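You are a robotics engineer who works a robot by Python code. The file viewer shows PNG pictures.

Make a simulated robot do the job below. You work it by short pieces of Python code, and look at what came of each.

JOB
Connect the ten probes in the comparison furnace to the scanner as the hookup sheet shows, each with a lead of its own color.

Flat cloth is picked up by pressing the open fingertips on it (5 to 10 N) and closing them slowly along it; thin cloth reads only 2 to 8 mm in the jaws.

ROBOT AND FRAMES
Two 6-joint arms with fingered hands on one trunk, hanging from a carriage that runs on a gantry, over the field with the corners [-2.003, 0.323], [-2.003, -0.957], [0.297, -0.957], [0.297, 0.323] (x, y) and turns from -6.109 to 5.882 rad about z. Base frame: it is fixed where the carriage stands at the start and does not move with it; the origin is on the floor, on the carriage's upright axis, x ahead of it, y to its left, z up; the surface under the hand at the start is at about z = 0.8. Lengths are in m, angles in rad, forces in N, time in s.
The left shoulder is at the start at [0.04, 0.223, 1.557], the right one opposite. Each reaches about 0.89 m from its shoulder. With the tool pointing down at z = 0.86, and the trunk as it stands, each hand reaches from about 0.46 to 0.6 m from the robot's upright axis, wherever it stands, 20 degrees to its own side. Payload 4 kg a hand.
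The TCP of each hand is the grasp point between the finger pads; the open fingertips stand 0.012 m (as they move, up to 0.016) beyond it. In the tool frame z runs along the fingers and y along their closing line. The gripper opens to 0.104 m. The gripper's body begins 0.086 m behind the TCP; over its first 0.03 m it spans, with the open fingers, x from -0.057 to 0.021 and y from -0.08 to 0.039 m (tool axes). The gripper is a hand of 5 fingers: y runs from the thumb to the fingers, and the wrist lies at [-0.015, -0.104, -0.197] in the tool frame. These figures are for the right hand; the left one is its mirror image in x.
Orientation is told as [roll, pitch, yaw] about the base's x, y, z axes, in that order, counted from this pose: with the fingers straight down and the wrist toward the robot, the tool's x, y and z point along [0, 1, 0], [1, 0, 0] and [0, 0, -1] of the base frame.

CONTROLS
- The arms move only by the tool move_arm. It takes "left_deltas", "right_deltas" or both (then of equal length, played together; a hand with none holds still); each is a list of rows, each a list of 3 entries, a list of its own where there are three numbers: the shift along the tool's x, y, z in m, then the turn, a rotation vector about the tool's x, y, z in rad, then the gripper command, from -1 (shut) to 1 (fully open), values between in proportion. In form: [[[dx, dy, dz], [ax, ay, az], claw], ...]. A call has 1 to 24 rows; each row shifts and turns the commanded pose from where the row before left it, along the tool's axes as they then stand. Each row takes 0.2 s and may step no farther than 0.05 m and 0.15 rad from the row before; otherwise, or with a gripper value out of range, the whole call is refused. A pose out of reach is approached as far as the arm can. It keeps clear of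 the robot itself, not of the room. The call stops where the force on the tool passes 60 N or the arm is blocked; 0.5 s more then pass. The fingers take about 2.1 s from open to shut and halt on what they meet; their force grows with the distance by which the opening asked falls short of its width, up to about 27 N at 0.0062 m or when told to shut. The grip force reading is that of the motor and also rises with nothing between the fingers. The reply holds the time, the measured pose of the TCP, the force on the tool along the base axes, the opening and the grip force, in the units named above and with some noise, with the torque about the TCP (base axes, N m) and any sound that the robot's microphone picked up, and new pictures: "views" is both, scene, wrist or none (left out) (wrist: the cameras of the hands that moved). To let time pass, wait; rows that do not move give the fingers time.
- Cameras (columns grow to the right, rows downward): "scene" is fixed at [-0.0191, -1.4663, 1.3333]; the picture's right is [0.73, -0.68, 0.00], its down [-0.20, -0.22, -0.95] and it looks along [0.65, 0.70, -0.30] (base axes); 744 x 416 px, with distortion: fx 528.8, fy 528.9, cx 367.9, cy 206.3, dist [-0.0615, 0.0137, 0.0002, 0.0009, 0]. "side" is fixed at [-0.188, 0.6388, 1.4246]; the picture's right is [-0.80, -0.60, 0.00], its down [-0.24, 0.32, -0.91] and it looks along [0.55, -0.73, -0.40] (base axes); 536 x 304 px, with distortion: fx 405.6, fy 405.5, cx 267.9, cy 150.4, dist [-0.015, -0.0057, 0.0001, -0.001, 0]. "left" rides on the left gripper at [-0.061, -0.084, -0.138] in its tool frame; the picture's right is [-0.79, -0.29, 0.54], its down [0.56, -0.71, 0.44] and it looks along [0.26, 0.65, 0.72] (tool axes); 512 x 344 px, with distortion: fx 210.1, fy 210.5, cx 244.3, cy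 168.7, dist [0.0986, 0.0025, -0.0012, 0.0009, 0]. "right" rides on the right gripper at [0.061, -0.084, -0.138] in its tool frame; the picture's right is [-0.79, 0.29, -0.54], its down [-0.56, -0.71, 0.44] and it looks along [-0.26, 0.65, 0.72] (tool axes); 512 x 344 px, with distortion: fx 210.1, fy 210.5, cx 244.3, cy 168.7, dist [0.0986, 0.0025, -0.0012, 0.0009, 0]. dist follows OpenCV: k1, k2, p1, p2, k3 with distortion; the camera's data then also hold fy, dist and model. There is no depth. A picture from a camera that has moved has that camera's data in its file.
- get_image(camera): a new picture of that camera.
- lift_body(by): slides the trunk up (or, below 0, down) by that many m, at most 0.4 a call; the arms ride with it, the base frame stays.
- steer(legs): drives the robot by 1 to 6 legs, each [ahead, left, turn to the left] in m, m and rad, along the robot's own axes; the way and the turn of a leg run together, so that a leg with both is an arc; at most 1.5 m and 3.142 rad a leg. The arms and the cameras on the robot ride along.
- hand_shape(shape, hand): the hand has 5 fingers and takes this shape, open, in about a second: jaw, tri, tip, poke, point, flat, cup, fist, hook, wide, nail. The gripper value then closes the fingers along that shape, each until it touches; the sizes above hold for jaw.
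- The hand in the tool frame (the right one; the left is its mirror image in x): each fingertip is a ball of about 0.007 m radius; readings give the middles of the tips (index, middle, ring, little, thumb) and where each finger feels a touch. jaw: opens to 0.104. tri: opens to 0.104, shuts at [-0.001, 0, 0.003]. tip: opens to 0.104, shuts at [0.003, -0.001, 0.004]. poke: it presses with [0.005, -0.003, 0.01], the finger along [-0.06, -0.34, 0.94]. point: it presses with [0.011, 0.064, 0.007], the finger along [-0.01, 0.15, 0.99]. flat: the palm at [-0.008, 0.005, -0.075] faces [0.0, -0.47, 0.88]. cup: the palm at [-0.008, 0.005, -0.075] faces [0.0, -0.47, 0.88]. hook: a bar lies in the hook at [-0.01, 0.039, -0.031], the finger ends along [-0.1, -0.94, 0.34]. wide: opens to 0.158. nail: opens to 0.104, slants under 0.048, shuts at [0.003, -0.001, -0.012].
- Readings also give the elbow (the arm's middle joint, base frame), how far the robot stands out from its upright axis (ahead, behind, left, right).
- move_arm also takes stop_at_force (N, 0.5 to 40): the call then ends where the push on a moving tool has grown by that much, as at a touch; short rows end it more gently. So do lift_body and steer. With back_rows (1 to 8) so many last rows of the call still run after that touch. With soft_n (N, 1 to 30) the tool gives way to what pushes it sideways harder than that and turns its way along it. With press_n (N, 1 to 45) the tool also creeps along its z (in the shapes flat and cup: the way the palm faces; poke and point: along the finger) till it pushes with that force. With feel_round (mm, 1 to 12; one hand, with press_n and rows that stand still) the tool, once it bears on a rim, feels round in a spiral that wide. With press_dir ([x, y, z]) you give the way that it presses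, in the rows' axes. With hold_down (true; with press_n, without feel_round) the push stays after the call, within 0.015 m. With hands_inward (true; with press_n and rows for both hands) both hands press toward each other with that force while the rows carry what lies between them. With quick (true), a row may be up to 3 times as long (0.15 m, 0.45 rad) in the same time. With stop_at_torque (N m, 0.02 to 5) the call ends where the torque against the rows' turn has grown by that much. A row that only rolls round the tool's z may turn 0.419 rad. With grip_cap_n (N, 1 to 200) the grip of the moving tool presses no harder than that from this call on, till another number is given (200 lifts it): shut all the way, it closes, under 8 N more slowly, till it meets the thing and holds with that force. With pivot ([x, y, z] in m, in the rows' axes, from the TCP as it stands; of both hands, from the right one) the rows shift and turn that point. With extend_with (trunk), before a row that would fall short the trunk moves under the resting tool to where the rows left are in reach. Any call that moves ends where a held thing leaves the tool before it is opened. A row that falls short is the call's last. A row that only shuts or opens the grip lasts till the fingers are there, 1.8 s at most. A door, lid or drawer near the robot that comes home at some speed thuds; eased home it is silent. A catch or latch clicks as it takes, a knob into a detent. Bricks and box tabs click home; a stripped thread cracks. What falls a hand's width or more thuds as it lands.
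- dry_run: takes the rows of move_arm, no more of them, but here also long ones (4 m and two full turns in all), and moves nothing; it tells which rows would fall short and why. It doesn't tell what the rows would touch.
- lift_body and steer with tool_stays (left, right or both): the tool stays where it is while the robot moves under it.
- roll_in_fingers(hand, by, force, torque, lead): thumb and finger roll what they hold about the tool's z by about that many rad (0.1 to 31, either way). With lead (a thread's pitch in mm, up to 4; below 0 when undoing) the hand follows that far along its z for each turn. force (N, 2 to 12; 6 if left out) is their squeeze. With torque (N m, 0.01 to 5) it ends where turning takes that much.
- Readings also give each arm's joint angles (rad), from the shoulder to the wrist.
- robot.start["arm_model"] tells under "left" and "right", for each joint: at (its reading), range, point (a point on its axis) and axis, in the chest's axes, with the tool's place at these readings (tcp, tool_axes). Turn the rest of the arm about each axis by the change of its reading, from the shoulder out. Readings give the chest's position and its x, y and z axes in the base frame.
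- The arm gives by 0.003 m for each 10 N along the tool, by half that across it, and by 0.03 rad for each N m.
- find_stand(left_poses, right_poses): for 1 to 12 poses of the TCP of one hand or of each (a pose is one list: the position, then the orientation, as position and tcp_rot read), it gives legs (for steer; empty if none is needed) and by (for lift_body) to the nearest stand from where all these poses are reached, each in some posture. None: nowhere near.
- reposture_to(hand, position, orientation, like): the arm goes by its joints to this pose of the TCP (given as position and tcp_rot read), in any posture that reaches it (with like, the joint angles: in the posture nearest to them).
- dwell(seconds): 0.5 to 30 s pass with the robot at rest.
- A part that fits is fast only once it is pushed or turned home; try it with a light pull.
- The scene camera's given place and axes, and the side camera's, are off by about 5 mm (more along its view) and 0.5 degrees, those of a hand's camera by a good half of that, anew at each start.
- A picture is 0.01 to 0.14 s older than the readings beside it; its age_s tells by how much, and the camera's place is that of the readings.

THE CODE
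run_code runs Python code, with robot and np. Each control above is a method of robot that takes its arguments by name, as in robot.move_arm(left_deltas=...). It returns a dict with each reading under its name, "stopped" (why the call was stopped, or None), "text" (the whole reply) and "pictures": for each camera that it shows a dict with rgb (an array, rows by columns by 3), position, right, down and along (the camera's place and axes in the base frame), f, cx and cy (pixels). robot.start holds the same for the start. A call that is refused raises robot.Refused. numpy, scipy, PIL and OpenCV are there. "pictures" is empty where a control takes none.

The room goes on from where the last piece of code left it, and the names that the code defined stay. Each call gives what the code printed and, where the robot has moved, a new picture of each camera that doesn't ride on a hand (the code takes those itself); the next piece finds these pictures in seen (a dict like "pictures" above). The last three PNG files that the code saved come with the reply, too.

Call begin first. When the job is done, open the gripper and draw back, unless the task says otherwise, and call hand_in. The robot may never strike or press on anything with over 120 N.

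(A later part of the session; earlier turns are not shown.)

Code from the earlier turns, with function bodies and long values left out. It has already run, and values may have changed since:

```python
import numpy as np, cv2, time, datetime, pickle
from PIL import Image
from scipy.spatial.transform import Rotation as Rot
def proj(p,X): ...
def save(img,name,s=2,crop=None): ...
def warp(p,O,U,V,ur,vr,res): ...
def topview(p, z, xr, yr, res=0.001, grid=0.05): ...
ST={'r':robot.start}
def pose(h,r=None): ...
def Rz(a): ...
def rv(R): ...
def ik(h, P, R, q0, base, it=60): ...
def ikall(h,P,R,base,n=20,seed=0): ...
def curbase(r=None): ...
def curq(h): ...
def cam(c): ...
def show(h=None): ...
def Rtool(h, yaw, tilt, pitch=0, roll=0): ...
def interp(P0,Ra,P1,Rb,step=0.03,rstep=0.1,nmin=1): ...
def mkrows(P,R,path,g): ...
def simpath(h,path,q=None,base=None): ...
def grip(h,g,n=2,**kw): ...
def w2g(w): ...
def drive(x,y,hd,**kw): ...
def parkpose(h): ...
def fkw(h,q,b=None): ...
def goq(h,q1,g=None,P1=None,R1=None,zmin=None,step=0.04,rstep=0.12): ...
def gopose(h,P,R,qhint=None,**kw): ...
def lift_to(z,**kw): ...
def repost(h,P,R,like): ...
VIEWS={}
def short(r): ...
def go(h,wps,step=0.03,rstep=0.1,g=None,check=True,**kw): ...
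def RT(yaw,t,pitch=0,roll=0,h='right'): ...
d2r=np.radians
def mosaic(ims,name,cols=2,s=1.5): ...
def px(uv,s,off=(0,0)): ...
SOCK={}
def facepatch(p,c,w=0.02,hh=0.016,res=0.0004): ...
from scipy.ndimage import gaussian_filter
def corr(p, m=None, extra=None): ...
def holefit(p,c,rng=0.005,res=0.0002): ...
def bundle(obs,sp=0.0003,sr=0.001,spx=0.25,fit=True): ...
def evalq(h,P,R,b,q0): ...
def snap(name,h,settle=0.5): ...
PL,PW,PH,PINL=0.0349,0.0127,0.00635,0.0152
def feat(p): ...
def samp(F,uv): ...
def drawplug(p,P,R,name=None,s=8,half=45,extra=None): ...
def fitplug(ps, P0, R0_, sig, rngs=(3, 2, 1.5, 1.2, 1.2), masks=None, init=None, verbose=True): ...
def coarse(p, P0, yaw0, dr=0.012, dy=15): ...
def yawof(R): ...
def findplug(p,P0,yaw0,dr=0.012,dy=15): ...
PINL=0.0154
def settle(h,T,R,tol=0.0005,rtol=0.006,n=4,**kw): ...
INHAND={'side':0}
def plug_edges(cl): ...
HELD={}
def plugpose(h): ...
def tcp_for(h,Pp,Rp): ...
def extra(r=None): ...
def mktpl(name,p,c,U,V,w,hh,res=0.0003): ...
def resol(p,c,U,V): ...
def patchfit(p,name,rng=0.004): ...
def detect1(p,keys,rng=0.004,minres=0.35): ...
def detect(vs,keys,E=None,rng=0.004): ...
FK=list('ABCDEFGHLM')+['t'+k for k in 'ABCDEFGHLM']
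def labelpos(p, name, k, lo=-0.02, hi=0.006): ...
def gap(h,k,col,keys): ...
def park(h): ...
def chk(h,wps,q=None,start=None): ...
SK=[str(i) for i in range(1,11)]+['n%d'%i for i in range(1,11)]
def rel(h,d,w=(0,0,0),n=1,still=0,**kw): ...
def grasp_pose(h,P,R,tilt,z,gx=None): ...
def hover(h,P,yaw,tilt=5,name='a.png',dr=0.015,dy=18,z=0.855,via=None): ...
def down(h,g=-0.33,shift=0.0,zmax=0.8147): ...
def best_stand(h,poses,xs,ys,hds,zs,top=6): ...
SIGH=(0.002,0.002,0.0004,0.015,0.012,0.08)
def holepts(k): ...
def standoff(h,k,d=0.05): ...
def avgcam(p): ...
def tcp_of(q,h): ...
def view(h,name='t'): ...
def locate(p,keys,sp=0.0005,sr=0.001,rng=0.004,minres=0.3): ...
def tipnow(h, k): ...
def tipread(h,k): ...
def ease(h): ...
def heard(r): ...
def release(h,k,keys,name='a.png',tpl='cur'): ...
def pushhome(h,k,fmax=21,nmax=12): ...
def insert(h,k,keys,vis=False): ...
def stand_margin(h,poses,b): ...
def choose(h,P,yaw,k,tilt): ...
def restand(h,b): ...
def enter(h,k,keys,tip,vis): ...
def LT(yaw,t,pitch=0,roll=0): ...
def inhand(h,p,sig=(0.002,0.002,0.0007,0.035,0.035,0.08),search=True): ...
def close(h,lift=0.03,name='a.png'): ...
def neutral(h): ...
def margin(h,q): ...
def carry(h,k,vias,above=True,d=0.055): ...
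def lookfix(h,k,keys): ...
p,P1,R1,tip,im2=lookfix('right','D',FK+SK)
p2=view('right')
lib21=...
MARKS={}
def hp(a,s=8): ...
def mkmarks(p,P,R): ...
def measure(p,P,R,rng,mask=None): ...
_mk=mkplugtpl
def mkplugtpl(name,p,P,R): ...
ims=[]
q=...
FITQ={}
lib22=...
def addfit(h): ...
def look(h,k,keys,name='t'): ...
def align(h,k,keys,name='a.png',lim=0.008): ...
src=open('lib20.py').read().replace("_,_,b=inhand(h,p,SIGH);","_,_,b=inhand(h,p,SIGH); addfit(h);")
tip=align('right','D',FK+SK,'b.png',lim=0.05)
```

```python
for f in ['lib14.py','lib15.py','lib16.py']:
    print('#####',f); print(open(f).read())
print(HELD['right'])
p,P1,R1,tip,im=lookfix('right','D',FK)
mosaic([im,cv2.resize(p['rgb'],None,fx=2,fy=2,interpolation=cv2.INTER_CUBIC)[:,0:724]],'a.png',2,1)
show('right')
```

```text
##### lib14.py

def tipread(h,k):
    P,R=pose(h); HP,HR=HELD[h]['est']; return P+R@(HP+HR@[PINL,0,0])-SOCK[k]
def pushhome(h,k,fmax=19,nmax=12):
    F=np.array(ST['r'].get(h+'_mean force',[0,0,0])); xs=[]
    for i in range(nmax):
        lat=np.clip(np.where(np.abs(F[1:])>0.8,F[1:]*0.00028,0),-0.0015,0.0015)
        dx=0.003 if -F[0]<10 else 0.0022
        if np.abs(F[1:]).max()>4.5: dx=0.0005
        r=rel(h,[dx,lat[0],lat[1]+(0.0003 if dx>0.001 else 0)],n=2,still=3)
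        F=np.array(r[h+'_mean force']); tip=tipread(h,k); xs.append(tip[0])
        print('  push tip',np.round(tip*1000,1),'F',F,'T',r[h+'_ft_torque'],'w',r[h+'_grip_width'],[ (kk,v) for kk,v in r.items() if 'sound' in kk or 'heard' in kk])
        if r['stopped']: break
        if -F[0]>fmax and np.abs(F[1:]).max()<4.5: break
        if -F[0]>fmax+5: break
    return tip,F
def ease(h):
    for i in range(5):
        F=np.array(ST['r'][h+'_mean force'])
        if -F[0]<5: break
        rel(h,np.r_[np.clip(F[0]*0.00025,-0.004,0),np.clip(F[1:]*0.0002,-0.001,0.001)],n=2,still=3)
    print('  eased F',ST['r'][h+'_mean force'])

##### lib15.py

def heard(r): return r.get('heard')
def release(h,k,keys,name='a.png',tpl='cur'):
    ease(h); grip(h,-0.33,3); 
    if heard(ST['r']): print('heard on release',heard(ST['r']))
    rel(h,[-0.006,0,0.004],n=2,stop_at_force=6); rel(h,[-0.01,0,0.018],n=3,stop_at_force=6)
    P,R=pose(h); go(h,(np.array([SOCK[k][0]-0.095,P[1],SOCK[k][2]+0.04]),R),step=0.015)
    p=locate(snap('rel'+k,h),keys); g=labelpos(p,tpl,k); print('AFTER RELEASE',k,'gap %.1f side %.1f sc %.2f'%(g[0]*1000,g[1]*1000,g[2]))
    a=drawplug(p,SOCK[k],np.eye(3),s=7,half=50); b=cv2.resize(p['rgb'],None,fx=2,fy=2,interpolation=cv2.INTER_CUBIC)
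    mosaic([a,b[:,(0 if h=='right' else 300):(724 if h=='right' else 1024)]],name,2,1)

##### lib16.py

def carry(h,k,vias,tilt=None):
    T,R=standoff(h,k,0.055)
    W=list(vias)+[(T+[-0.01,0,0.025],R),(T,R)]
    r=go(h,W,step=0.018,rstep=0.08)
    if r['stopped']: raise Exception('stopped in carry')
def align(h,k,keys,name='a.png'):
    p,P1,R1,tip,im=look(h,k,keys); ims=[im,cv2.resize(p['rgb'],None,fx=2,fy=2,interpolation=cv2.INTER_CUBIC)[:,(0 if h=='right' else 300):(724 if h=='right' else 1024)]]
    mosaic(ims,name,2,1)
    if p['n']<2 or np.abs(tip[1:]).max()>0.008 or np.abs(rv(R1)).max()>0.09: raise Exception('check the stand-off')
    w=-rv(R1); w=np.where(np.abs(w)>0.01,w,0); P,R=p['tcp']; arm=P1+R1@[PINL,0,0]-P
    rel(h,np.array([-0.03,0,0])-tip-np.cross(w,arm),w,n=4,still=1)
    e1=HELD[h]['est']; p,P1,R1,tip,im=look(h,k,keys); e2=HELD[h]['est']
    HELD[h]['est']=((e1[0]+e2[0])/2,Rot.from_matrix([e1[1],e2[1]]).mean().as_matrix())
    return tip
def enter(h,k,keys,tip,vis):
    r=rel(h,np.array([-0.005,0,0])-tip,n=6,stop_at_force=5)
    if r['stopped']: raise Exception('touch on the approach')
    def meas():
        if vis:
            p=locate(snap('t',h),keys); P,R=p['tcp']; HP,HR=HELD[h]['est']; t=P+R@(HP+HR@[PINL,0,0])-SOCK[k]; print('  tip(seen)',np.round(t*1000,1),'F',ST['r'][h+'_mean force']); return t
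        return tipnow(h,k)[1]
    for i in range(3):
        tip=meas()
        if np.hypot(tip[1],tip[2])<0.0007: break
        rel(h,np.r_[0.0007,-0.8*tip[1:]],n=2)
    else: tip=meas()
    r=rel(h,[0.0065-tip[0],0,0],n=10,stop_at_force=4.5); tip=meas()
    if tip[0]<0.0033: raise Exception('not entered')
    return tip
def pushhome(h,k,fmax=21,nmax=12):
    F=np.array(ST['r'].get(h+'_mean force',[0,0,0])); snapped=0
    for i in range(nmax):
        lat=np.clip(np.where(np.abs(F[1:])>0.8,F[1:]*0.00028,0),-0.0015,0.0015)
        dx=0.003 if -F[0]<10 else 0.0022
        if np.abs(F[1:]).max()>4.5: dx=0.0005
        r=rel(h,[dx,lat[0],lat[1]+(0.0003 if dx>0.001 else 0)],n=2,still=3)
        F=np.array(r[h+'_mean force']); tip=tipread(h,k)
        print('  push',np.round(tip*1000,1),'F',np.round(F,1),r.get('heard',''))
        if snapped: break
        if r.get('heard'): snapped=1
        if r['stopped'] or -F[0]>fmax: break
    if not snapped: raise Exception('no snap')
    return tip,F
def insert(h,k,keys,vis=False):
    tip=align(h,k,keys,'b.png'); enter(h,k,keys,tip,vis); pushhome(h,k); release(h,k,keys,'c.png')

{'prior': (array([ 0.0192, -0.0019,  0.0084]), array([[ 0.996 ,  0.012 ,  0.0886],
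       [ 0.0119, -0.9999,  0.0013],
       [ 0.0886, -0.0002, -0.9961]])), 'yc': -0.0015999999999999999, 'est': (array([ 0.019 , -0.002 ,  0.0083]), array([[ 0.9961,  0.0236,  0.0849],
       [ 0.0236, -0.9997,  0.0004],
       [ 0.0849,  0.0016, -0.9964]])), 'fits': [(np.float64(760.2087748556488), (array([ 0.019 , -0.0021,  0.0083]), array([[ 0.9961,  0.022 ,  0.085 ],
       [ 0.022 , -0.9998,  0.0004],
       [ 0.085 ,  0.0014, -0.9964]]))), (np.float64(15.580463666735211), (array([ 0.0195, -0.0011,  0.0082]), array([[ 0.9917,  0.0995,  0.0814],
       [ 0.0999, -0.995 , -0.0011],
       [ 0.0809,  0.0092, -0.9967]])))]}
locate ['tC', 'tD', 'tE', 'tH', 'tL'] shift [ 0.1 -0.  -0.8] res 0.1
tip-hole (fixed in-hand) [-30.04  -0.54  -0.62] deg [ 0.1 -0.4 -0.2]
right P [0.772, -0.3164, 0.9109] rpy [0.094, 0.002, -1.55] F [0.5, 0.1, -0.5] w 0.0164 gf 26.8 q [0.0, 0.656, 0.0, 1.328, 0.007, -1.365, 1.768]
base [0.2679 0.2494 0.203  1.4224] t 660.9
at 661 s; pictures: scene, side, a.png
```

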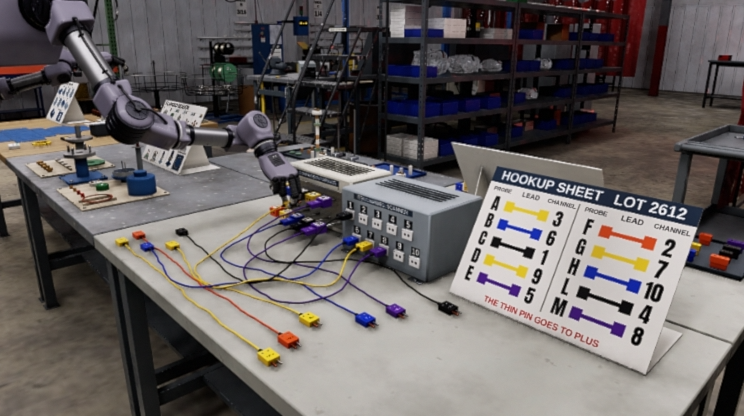

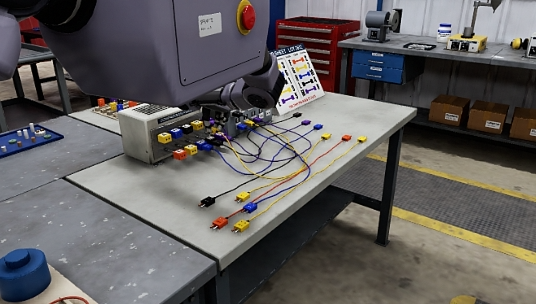

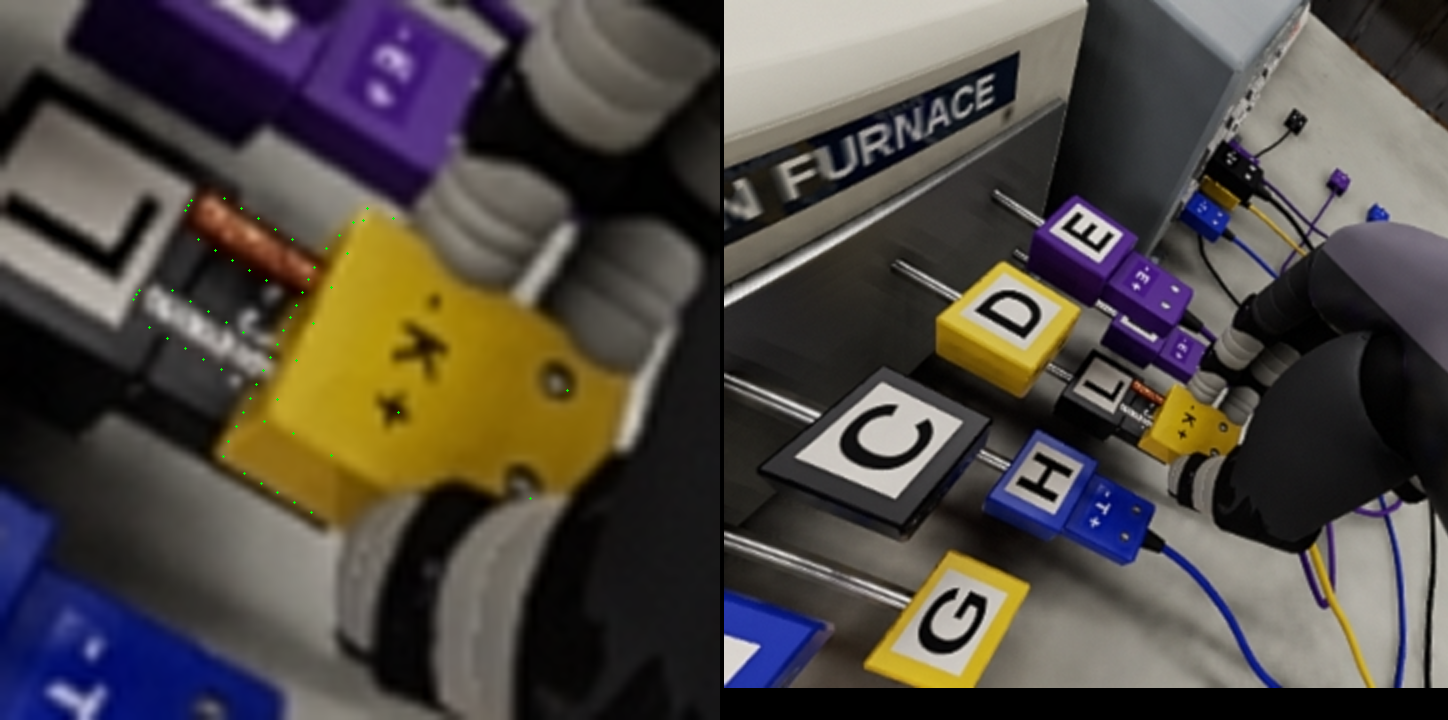

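```python
HP,HR=HELD['right']['est']; cb=np.array([-0.018,0,0])
HR2=HR@Rz(d2r(-1.0)); HP2=HP+HR@(cb+[0.0002,-0.0002,0])-HR2@cb
HELD['right']['est']=(HP2,HR2)
p,P1,R1,tip,im=lookfix('right','D',FK)
Image.fromarray(im).save('b.png')
enter('right','D',FK,tip,True); pushhome('right','D'); release('right','D',FK+SK)
```

```text
locate ['tC', 'tD', 'tE', 'tH', 'tL'] shift [ 0.1 -0.1 -0.8] res 0.1
tip-hole (fixed in-hand) [-29.82  -1.36  -0.62] deg [ 0.  -0.4 -1.2]
locate ['tC', 'tD', 'tE', 'tH'] shift [0.6 0.  0. ] res 0.11
  tip(seen) [-3.8 -1.5  0. ] F [-0.08, -0.19, -0.53]
locate ['tC', 'tD', 'tE', 'tH'] shift [-0.6  0.2 -0.1] res 0.05
  tip(seen) [-3.1 -0.7  0.7] F [0.07, 0.03, -0.39]
locate ['tC', 'tD', 'tE', 'tH'] shift [0.2 0.  0.1] res 0.08
  tip(seen) [-2.4  0.1  0.6] F [-0.12, -0.23, -0.34]
locate ['tC', 'tD', 'tE', 'tH'] shift [0.  0.3 0.5] res 0.05
  tip(seen) [ 4.9 -0.3 -1.1] F [-3.43, -0.67, 0.55]
  push [ 8.5  0.  -0.3] F [-3.5 -1.   0.2] 
  push [10.3  0.  -0.4] F [-6.5  0.2  1.5] 
  push [11.4 -1.  -0.7] F [-8.7 -0.5  1.6] 
  push [10.8  1.  -0.2] F [-12.4  -0.7   2.4] 
  push [15.1 -0.7  0.4] F [-9.6 -0.8  0.7] snap
  push [16.4 -0.1  0.9] F [-12.3  -1.3   1.1] 
  eased F [-4.54, -3.11, -2.31]
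locate ['tD', 'tE', 'tG', 'tH'] shift [ 0.1 -0.3  0.9] res 0.05
AFTER RELEASE D gap 0.0 side 0.2 sc 0.93
at 685 s; pictures: scene, side, b.png, a.png
```

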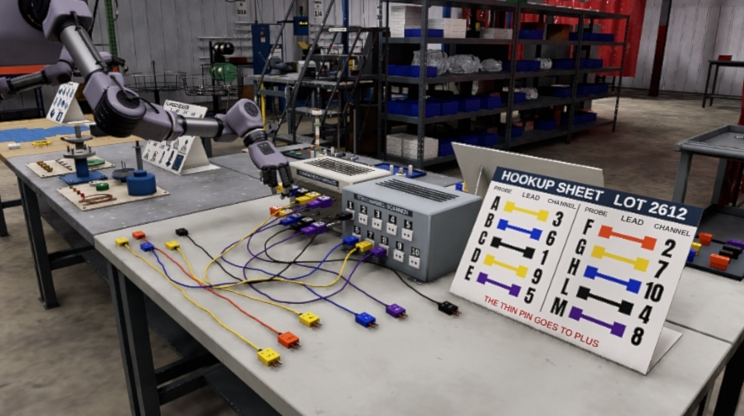

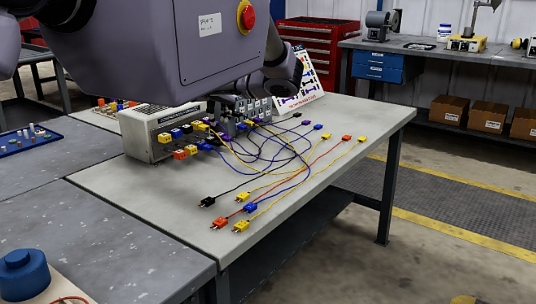

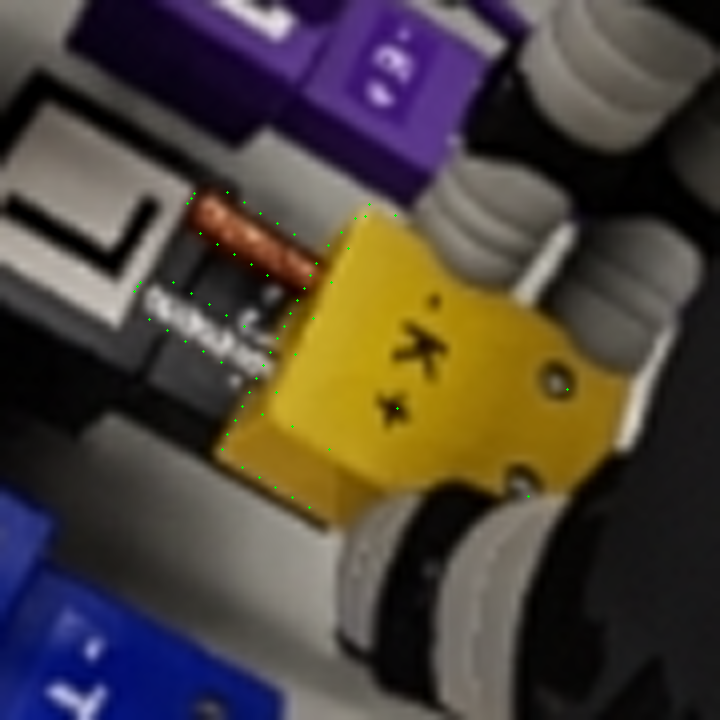

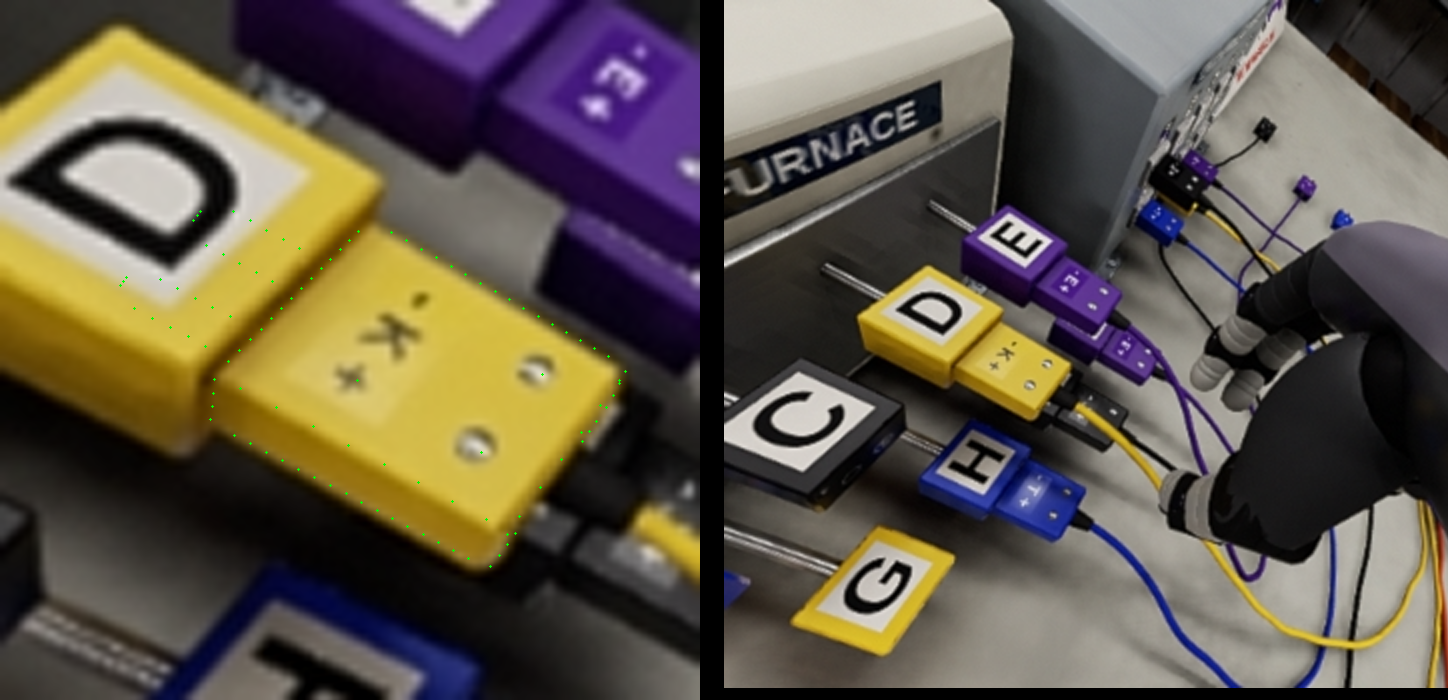

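```python
P,R=pose('right')
go('right',[((0.70,P[1],0.96),None),((0.66,-0.14,0.95),RT(50,5))])
show('right')
im=topview(cam('side'),0.806,(0.3,0.9),(-1.0,0.15))
print(type(im), getattr(im,'shape',None))
p=view('right'); save(p,'a.png',2)
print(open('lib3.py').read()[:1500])
```

```text
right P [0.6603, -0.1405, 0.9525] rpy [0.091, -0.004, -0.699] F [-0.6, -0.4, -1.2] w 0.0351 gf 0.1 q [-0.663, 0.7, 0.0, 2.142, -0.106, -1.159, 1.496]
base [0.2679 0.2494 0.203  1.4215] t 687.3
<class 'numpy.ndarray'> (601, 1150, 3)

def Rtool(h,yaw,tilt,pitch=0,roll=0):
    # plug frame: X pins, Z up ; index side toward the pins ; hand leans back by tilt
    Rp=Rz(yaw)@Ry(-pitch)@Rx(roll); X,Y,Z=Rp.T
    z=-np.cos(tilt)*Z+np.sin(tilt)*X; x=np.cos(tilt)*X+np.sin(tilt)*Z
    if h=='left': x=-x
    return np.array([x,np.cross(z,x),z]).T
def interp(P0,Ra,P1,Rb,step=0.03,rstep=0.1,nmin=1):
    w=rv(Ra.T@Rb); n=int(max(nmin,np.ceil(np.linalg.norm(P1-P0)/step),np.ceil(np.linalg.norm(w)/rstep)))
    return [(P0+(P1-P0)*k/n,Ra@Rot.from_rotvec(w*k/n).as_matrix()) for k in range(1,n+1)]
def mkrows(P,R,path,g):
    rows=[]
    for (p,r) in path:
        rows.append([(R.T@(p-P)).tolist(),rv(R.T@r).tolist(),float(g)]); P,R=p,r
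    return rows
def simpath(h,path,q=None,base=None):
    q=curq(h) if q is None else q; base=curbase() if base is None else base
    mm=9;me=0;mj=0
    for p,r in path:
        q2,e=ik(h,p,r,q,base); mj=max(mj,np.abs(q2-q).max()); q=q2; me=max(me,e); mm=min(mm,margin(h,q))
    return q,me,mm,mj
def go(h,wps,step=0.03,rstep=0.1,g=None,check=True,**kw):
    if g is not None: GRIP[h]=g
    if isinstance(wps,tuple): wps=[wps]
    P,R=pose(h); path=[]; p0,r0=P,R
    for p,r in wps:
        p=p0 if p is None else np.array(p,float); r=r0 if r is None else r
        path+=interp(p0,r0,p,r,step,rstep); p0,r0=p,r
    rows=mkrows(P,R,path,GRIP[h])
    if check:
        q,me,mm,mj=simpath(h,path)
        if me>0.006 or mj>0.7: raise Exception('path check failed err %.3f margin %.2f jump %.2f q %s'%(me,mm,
at 688 s; pictures: scene, side, a.png
```

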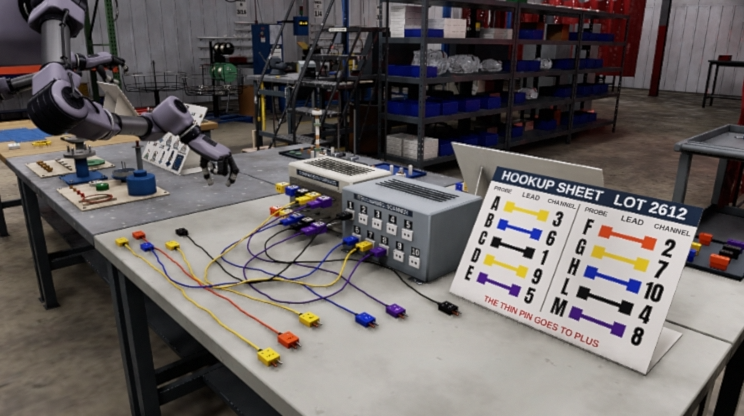

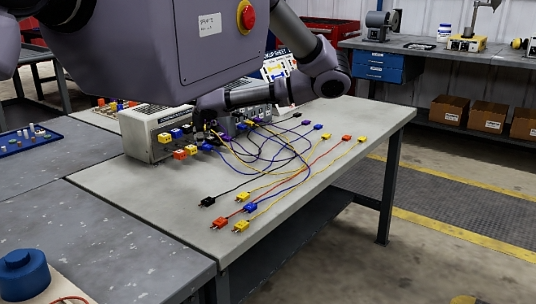

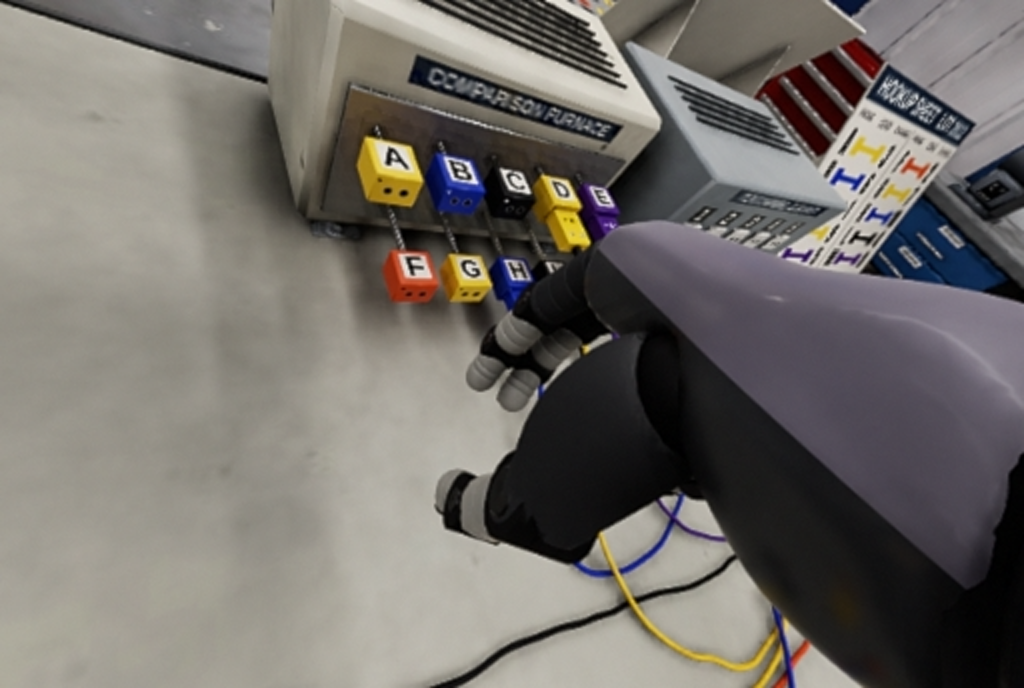

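```python
a=topview(cam('side'),0.806,(0.3,0.9),(-1.0,0.15))
b=topview(cam('scene'),0.806,(0.3,0.9),(-1.0,0.15))
Image.fromarray(np.vstack([a,b])).save('a.png')
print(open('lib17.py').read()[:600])
```

```text
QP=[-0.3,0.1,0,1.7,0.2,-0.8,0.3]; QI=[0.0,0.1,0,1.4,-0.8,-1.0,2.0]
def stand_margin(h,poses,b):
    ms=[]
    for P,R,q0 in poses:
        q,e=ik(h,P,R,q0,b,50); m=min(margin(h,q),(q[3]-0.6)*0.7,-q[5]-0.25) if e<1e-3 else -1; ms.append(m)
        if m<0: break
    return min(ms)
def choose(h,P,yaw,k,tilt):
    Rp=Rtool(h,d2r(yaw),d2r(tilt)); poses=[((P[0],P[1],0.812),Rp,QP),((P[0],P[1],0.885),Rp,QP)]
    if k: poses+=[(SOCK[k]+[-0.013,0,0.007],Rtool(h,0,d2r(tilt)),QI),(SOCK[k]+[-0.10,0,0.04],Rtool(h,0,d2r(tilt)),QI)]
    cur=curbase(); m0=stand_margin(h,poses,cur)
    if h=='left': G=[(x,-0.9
at 688 s; pictures: a.png
```

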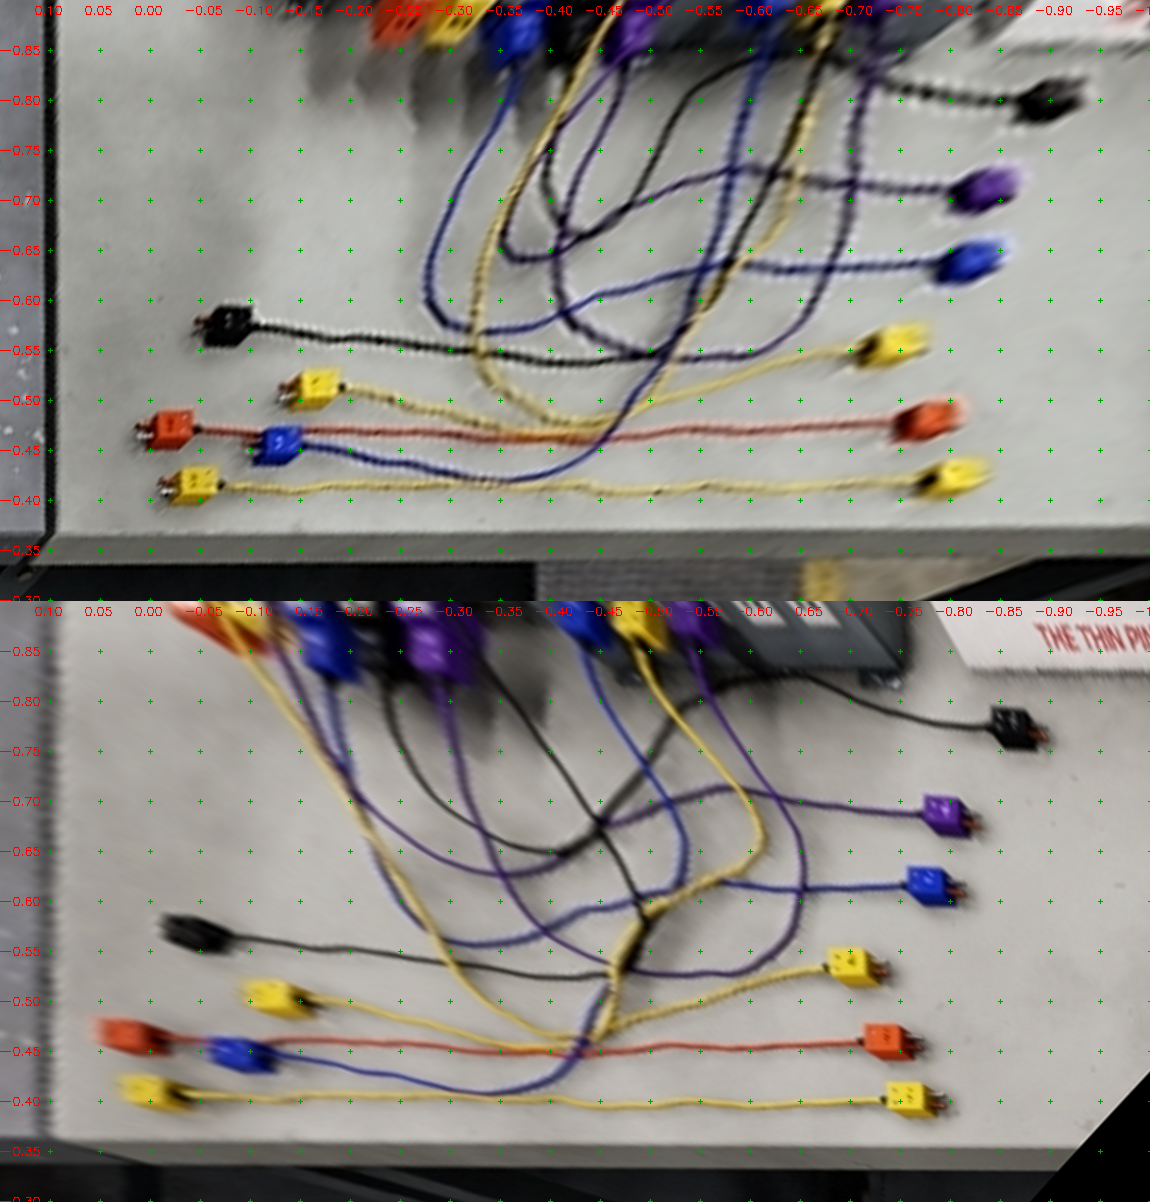

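```python
b=choose('right',(0.506,-0.15),84,'G',5); print(b)
hover('right',(0.506,-0.135),84,5,via=[((0.56,-0.14,0.92),RT(80,5))])
show('right')
```

```text
now -0.14 best (np.float64(0.2730498615880074), (0.27, 0.15, 0, 1.42))
(0.27, 0.15, 0, 1.42)
Traceback (most recent call last):
  File "code106", line 2, in <module>
    hover('right',(0.506,-0.135),84,5,via=[((0.56,-0.14,0.92),RT(80,5))])
    ~~~~~^^^^^^^^^^^^^^^^^^^^^^^^^^^^^^^^^^^^^^^^^^^^^^^^^^^^^^^^^^^^^^^^
Exception: path check failed err 0.134 q [-1.1519  1.3262  0.      2.0076 -0.801  -0.6673  2.4137] at [ 0.56 -0.14  0.92]
at 688 s; pictures: none, as the robot has not moved
```

```python
restand('right',b); show('right')
wps=[((0.58,-0.12,0.91),RT(70,5)),((0.506,-0.17,0.885),RT(84,5))]
print(chk('right',wps))
```

```text
stand [0.2754 0.1499 0.005  1.4181] [ 0.6614 -0.1389  0.9541]
right P [0.6614, -0.1389, 0.9541] rpy [0.091, -0.004, -0.696] F [0.0, 0.0, -0.3] w 0.0351 gf 0.2 q [-0.246, -0.155, 0.0, 2.075, -0.471, -1.243, 0.661]
base [0.2754 0.1499 0.005  1.4181] t 691.2
[ 0.58 -0.12  0.91] [-0.54 -0.1   2.17 -0.22 -0.99  0.36] err 0.0000 marg 0.10 j6 0.99
[ 0.506 -0.17   0.885] [-0.83  0.3   2.17  0.05 -0.69  0.4 ] err 0.0000 marg 0.23 j6 0.69
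None
at 691 s; pictures: scene, side
```

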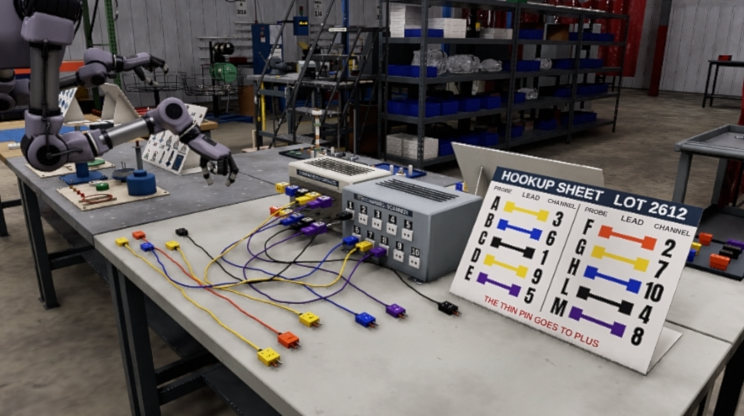

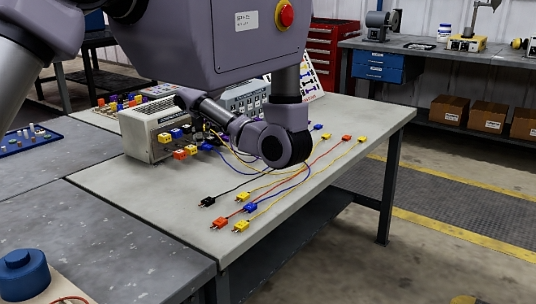

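```python
hover('right',(0.506,-0.135),84,5,via=[((0.58,-0.15,0.91),RT(70,5))])
show('right')
```

```text
fit d mm [-0.03  0.57 -0.  ] deg [-0.   0.  -0.6] med px 0.18 inl 0.76
plug [ 0.4998 -0.134   0.8063] yaw 92.4 score 0.81
right P [0.5019, -0.1698, 0.8544] rpy [0.085, -0.004, -0.106] F [0.1, -0.8, 0.1] w 0.0489 gf 0.0 q [-0.792, 0.262, 0.0, 2.066, 0.059, -0.614, 0.347]
base [0.2754 0.1499 0.005  1.4181] t 693.9
at 694 s; pictures: scene, side, a.png
```

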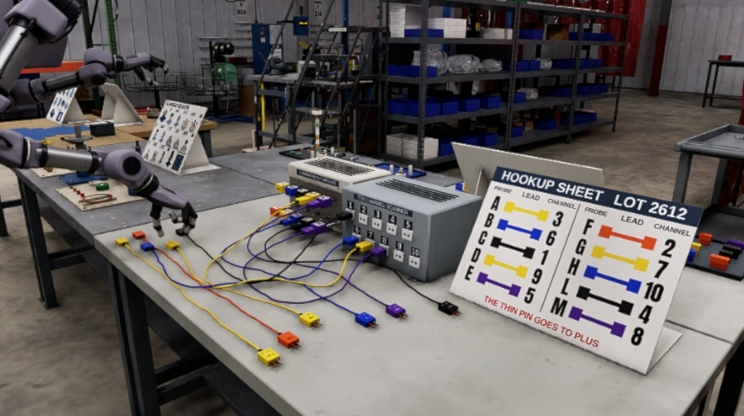

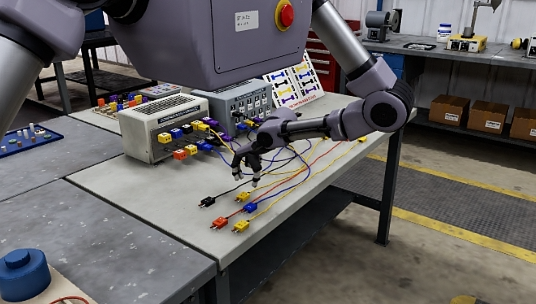

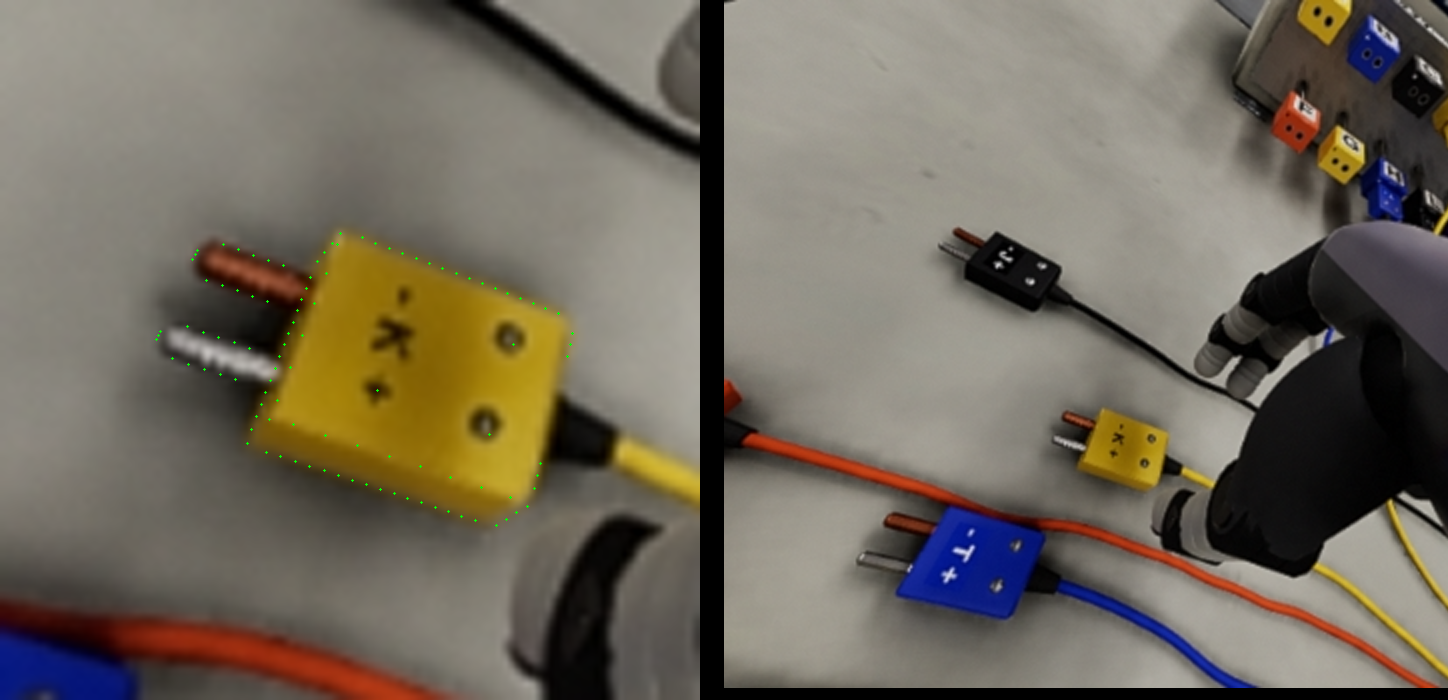

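```python
down('right'); close('right',name='b.png')
T,R=standoff('right','G',0.055); print(T)
vias=[((0.53,-0.14,0.89),RT(85,5)),((0.62,-0.15,0.91),RT(50,5)),((0.68,-0.16,0.88),RT(12,5))]
chk('right',vias+[(T+[0,0.05,0.003],R),(T,R),(T+[0.07,0,0],R)])
```

```text
fit d mm [ 0.83  0.77 -0.  ] deg [0.  0.  0.1] med px 0.23 inl 0.63
plug [ 0.5    -0.1352  0.8063] yaw 92.5 score 0.53
STOPPED: stopped in row 8 (right hand): the force on the tool changed by as much as was asked; the commanded pose now lies on the row's line, as far along as the tool got
down z 0.8122 F [-0.17, -0.71, 2.05] touch [None, [-0.014, 0.0229, 0.0113], None, None, None]
fit d mm [ 0.84  0.01 -0.  ] deg [ 0.   0.  -0.6] med px 0.18 inl 0.66
plug [ 0.4991 -0.1343  0.8063] yaw 92.0 score 0.61
plug in tool [18.8 -0.3  7.6]
closed w 0.0175 gf 26.6 z 0.8128 F [-0.54, 0.01, 0.5] touch [[0.007, 0.0141, 0.0041], [-0.0098, 0.0135, 0.0044], None, None, [-0.0011, -0.0118, 0.0024]]
fit d mm [-1.28  0.96 -0.01] deg [ 0.1  0.  -0.6] med px 0.40 inl 0.52
tips in tool mm [33.53  0.61  9.39] copper a* 23
fit d mm [ 0.62  0.75 -0.18] deg [ 0.3  0.7 -1.5] med px 0.22 inl 0.82
tips in tool mm [34.09  1.72 10.02] copper a* 23
F [-0.28, -0.01, -0.18] w 0.0177
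[ 0.7069 -0.2386  0.851 ]
[ 0.53 -0.14  0.89] [-0.73  0.15  2.2   0.06 -0.82  0.23] err 0.0000 marg 0.32 j6 0.69
[ 0.62 -0.15  0.91] [-0.39 -0.1   2.04 -0.45 -1.1   0.76] err 0.0000 marg 0.15 j6 0.84
[ 0.68 -0.16  0.88] [-0.08 -0.16  1.63 -0.79 -1.35  1.47] err 0.0000 marg 0.09 j6 1.11
[ 0.7069 -0.1886  0.854 ] [ 0.04 -0.08  1.42 -0.75 -1.38  1.68] err 0.0000 marg 0.12 j6 1.36
[ 0.7069 -0.2386  0.851 ] [ 0.04  0.03  1.41 -0.63 -1.36  1.67] err 0.0000 marg 0.21 j6 1.36
[ 0.7769 -0.2386  0.851 ] [ 0.26  0.03  1.13 -0.64 -1.31  1.7 ] err 0.0000 marg 0.28 j6 1.31
at 703 s; pictures: scene, side, b.png
```

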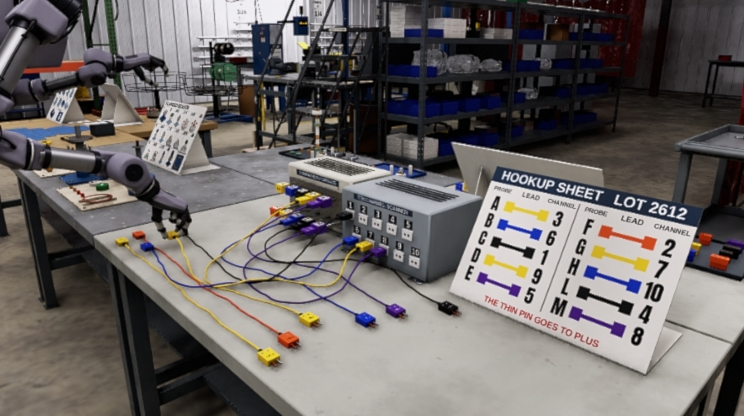

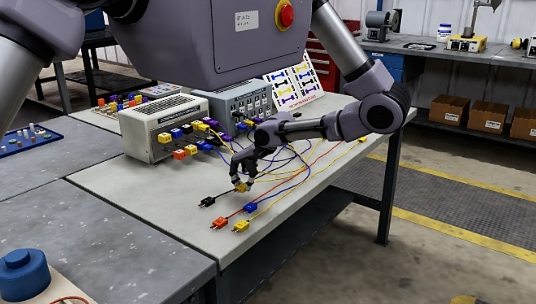

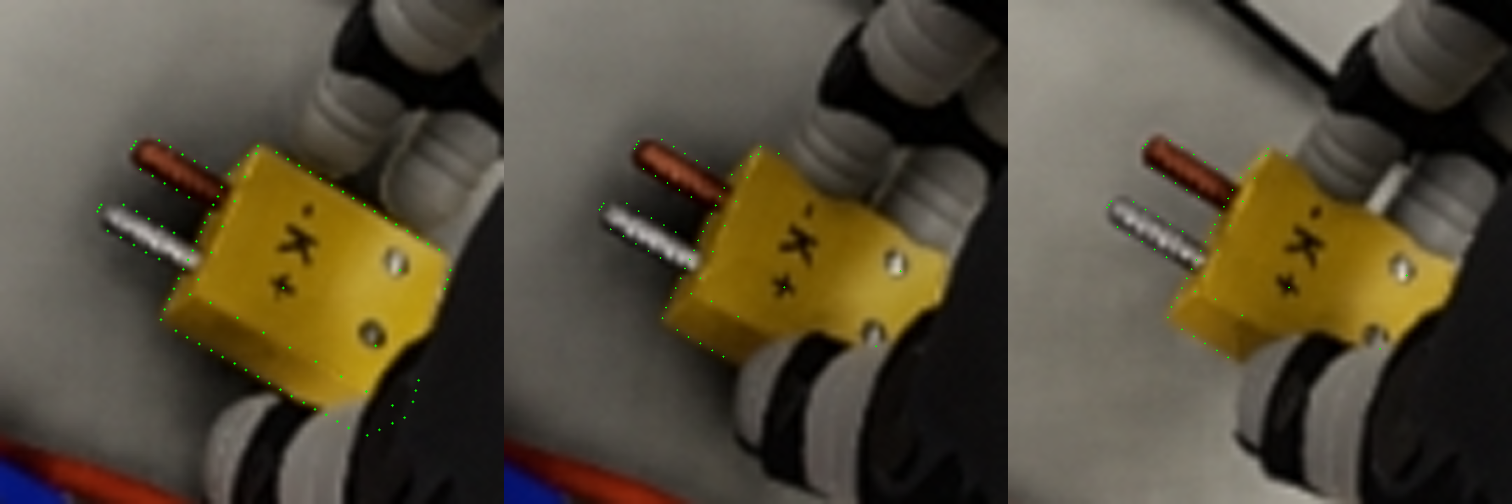

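```python
vias=[((0.53,-0.15,0.89),RT(85,5)),((0.62,-0.17,0.91),RT(50,5)),((0.68,-0.18,0.88),RT(12,5))]
carry('right','G',vias,above=False,d=0.05)
tip=align('right','G',FK+SK)
```

```text
locate ['C', 'F', 'G', 'tG', 'tH'] shift [ 0.1 -0.2 -1.3] res 0.07
fit d mm [ 0.22  0.79 -0.22] deg [ 0.3  0.9 -0.3] med px 0.15 inl 0.89
tips in tool mm [33.7   0.96 10.15] copper a* 21
tip-hole mm [-50.14  -0.09   0.16] deg [-0.   0.1  1.4] F [0.1, -0.35, -0.15] dev 0.2
locate ['B', 'C', 'tF', 'tG', 'tH'] shift [-0.7  0.4  1. ] res 0.07
fit d mm [ 0.19  0.84 -0.17] deg [ 0.4  0.7 -0.2] med px 0.17 inl 0.86
tips in tool mm [33.68  0.87  9.98] copper a* 20
tip-hole mm [-30.19  -0.18  -0.08] deg [ 0.   0.1 -0. ] F [0.3, 0.03, -0.57] dev 0.2
at 712 s; pictures: scene, side, a.png
```

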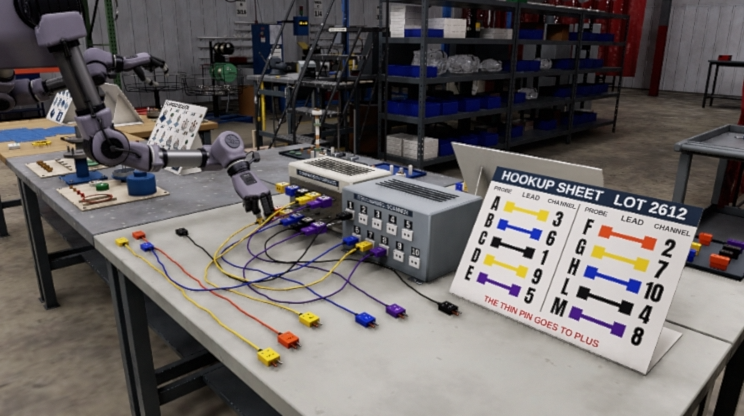

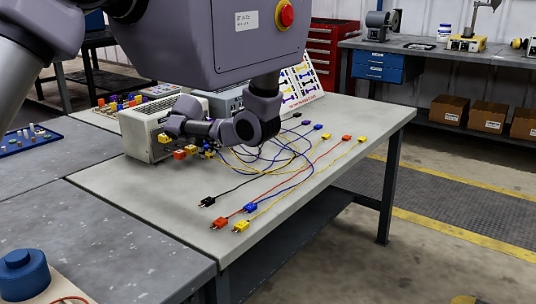

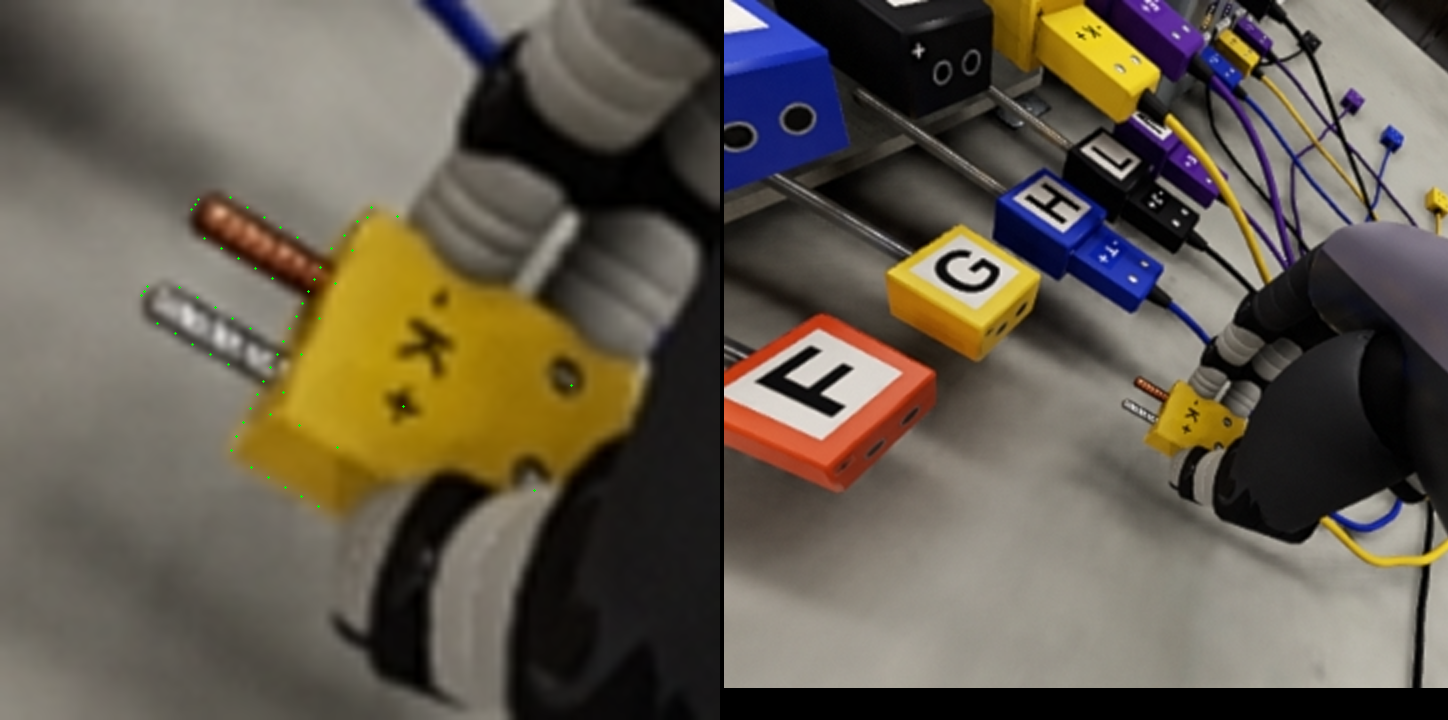

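```python
enter('right','G',FK,tip,True); pushhome('right','G'); release('right','G',FK+SK)
```

```text
locate ['tB', 'tC', 'tD', 'tF', 'tG', 'tH'] shift [-0.1  0.6 -0.1] res 0.12
  tip(seen) [-3.2  1.3  0.7] F [0.26, 0.1, -0.54]
locate ['tB', 'tC', 'tD', 'tF', 'tG', 'tH'] shift [-0.2  1.2 -0.4] res 0.07
  tip(seen) [-3.5 -0.5 -0.4] F [0.25, 0.09, -0.61]
locate ['tB', 'tC', 'tD', 'tE', 'tF', 'tG', 'tH'] shift [-0.5  0.1 -0.3] res 0.06
  tip(seen) [ 5.1 -0.9  0.2] F [-2.47, -0.41, -0.14]
  push [ 8.1 -1.1  0.1] F [-3.6 -0.8  0.2] 
  push [9.8 0.3 0.4] F [-5.4 -0.1  0.8] 
  push [10.8 -0.5  0.1] F [-7.1  0.   0.4] 
  push [12.1 -0.  -0.6] F [-10.2  -0.7   1.2] 
  push [15.6 -0.8  0.3] F [-11.5  -0.7   1. ] snap
  push [15.8 -0.2  1.1] F [-9.8 -1.3 -1.7] 
  eased F [-4.98, -0.67, -2.17]
locate ['C', 'F', 'tC', 'tG', 'tH'] shift [-0.4 -0.3  0.3] res 0.04
AFTER RELEASE G gap -0.4 side 0.2 sc 0.93
at 734 s; pictures: scene, side, a.png
```

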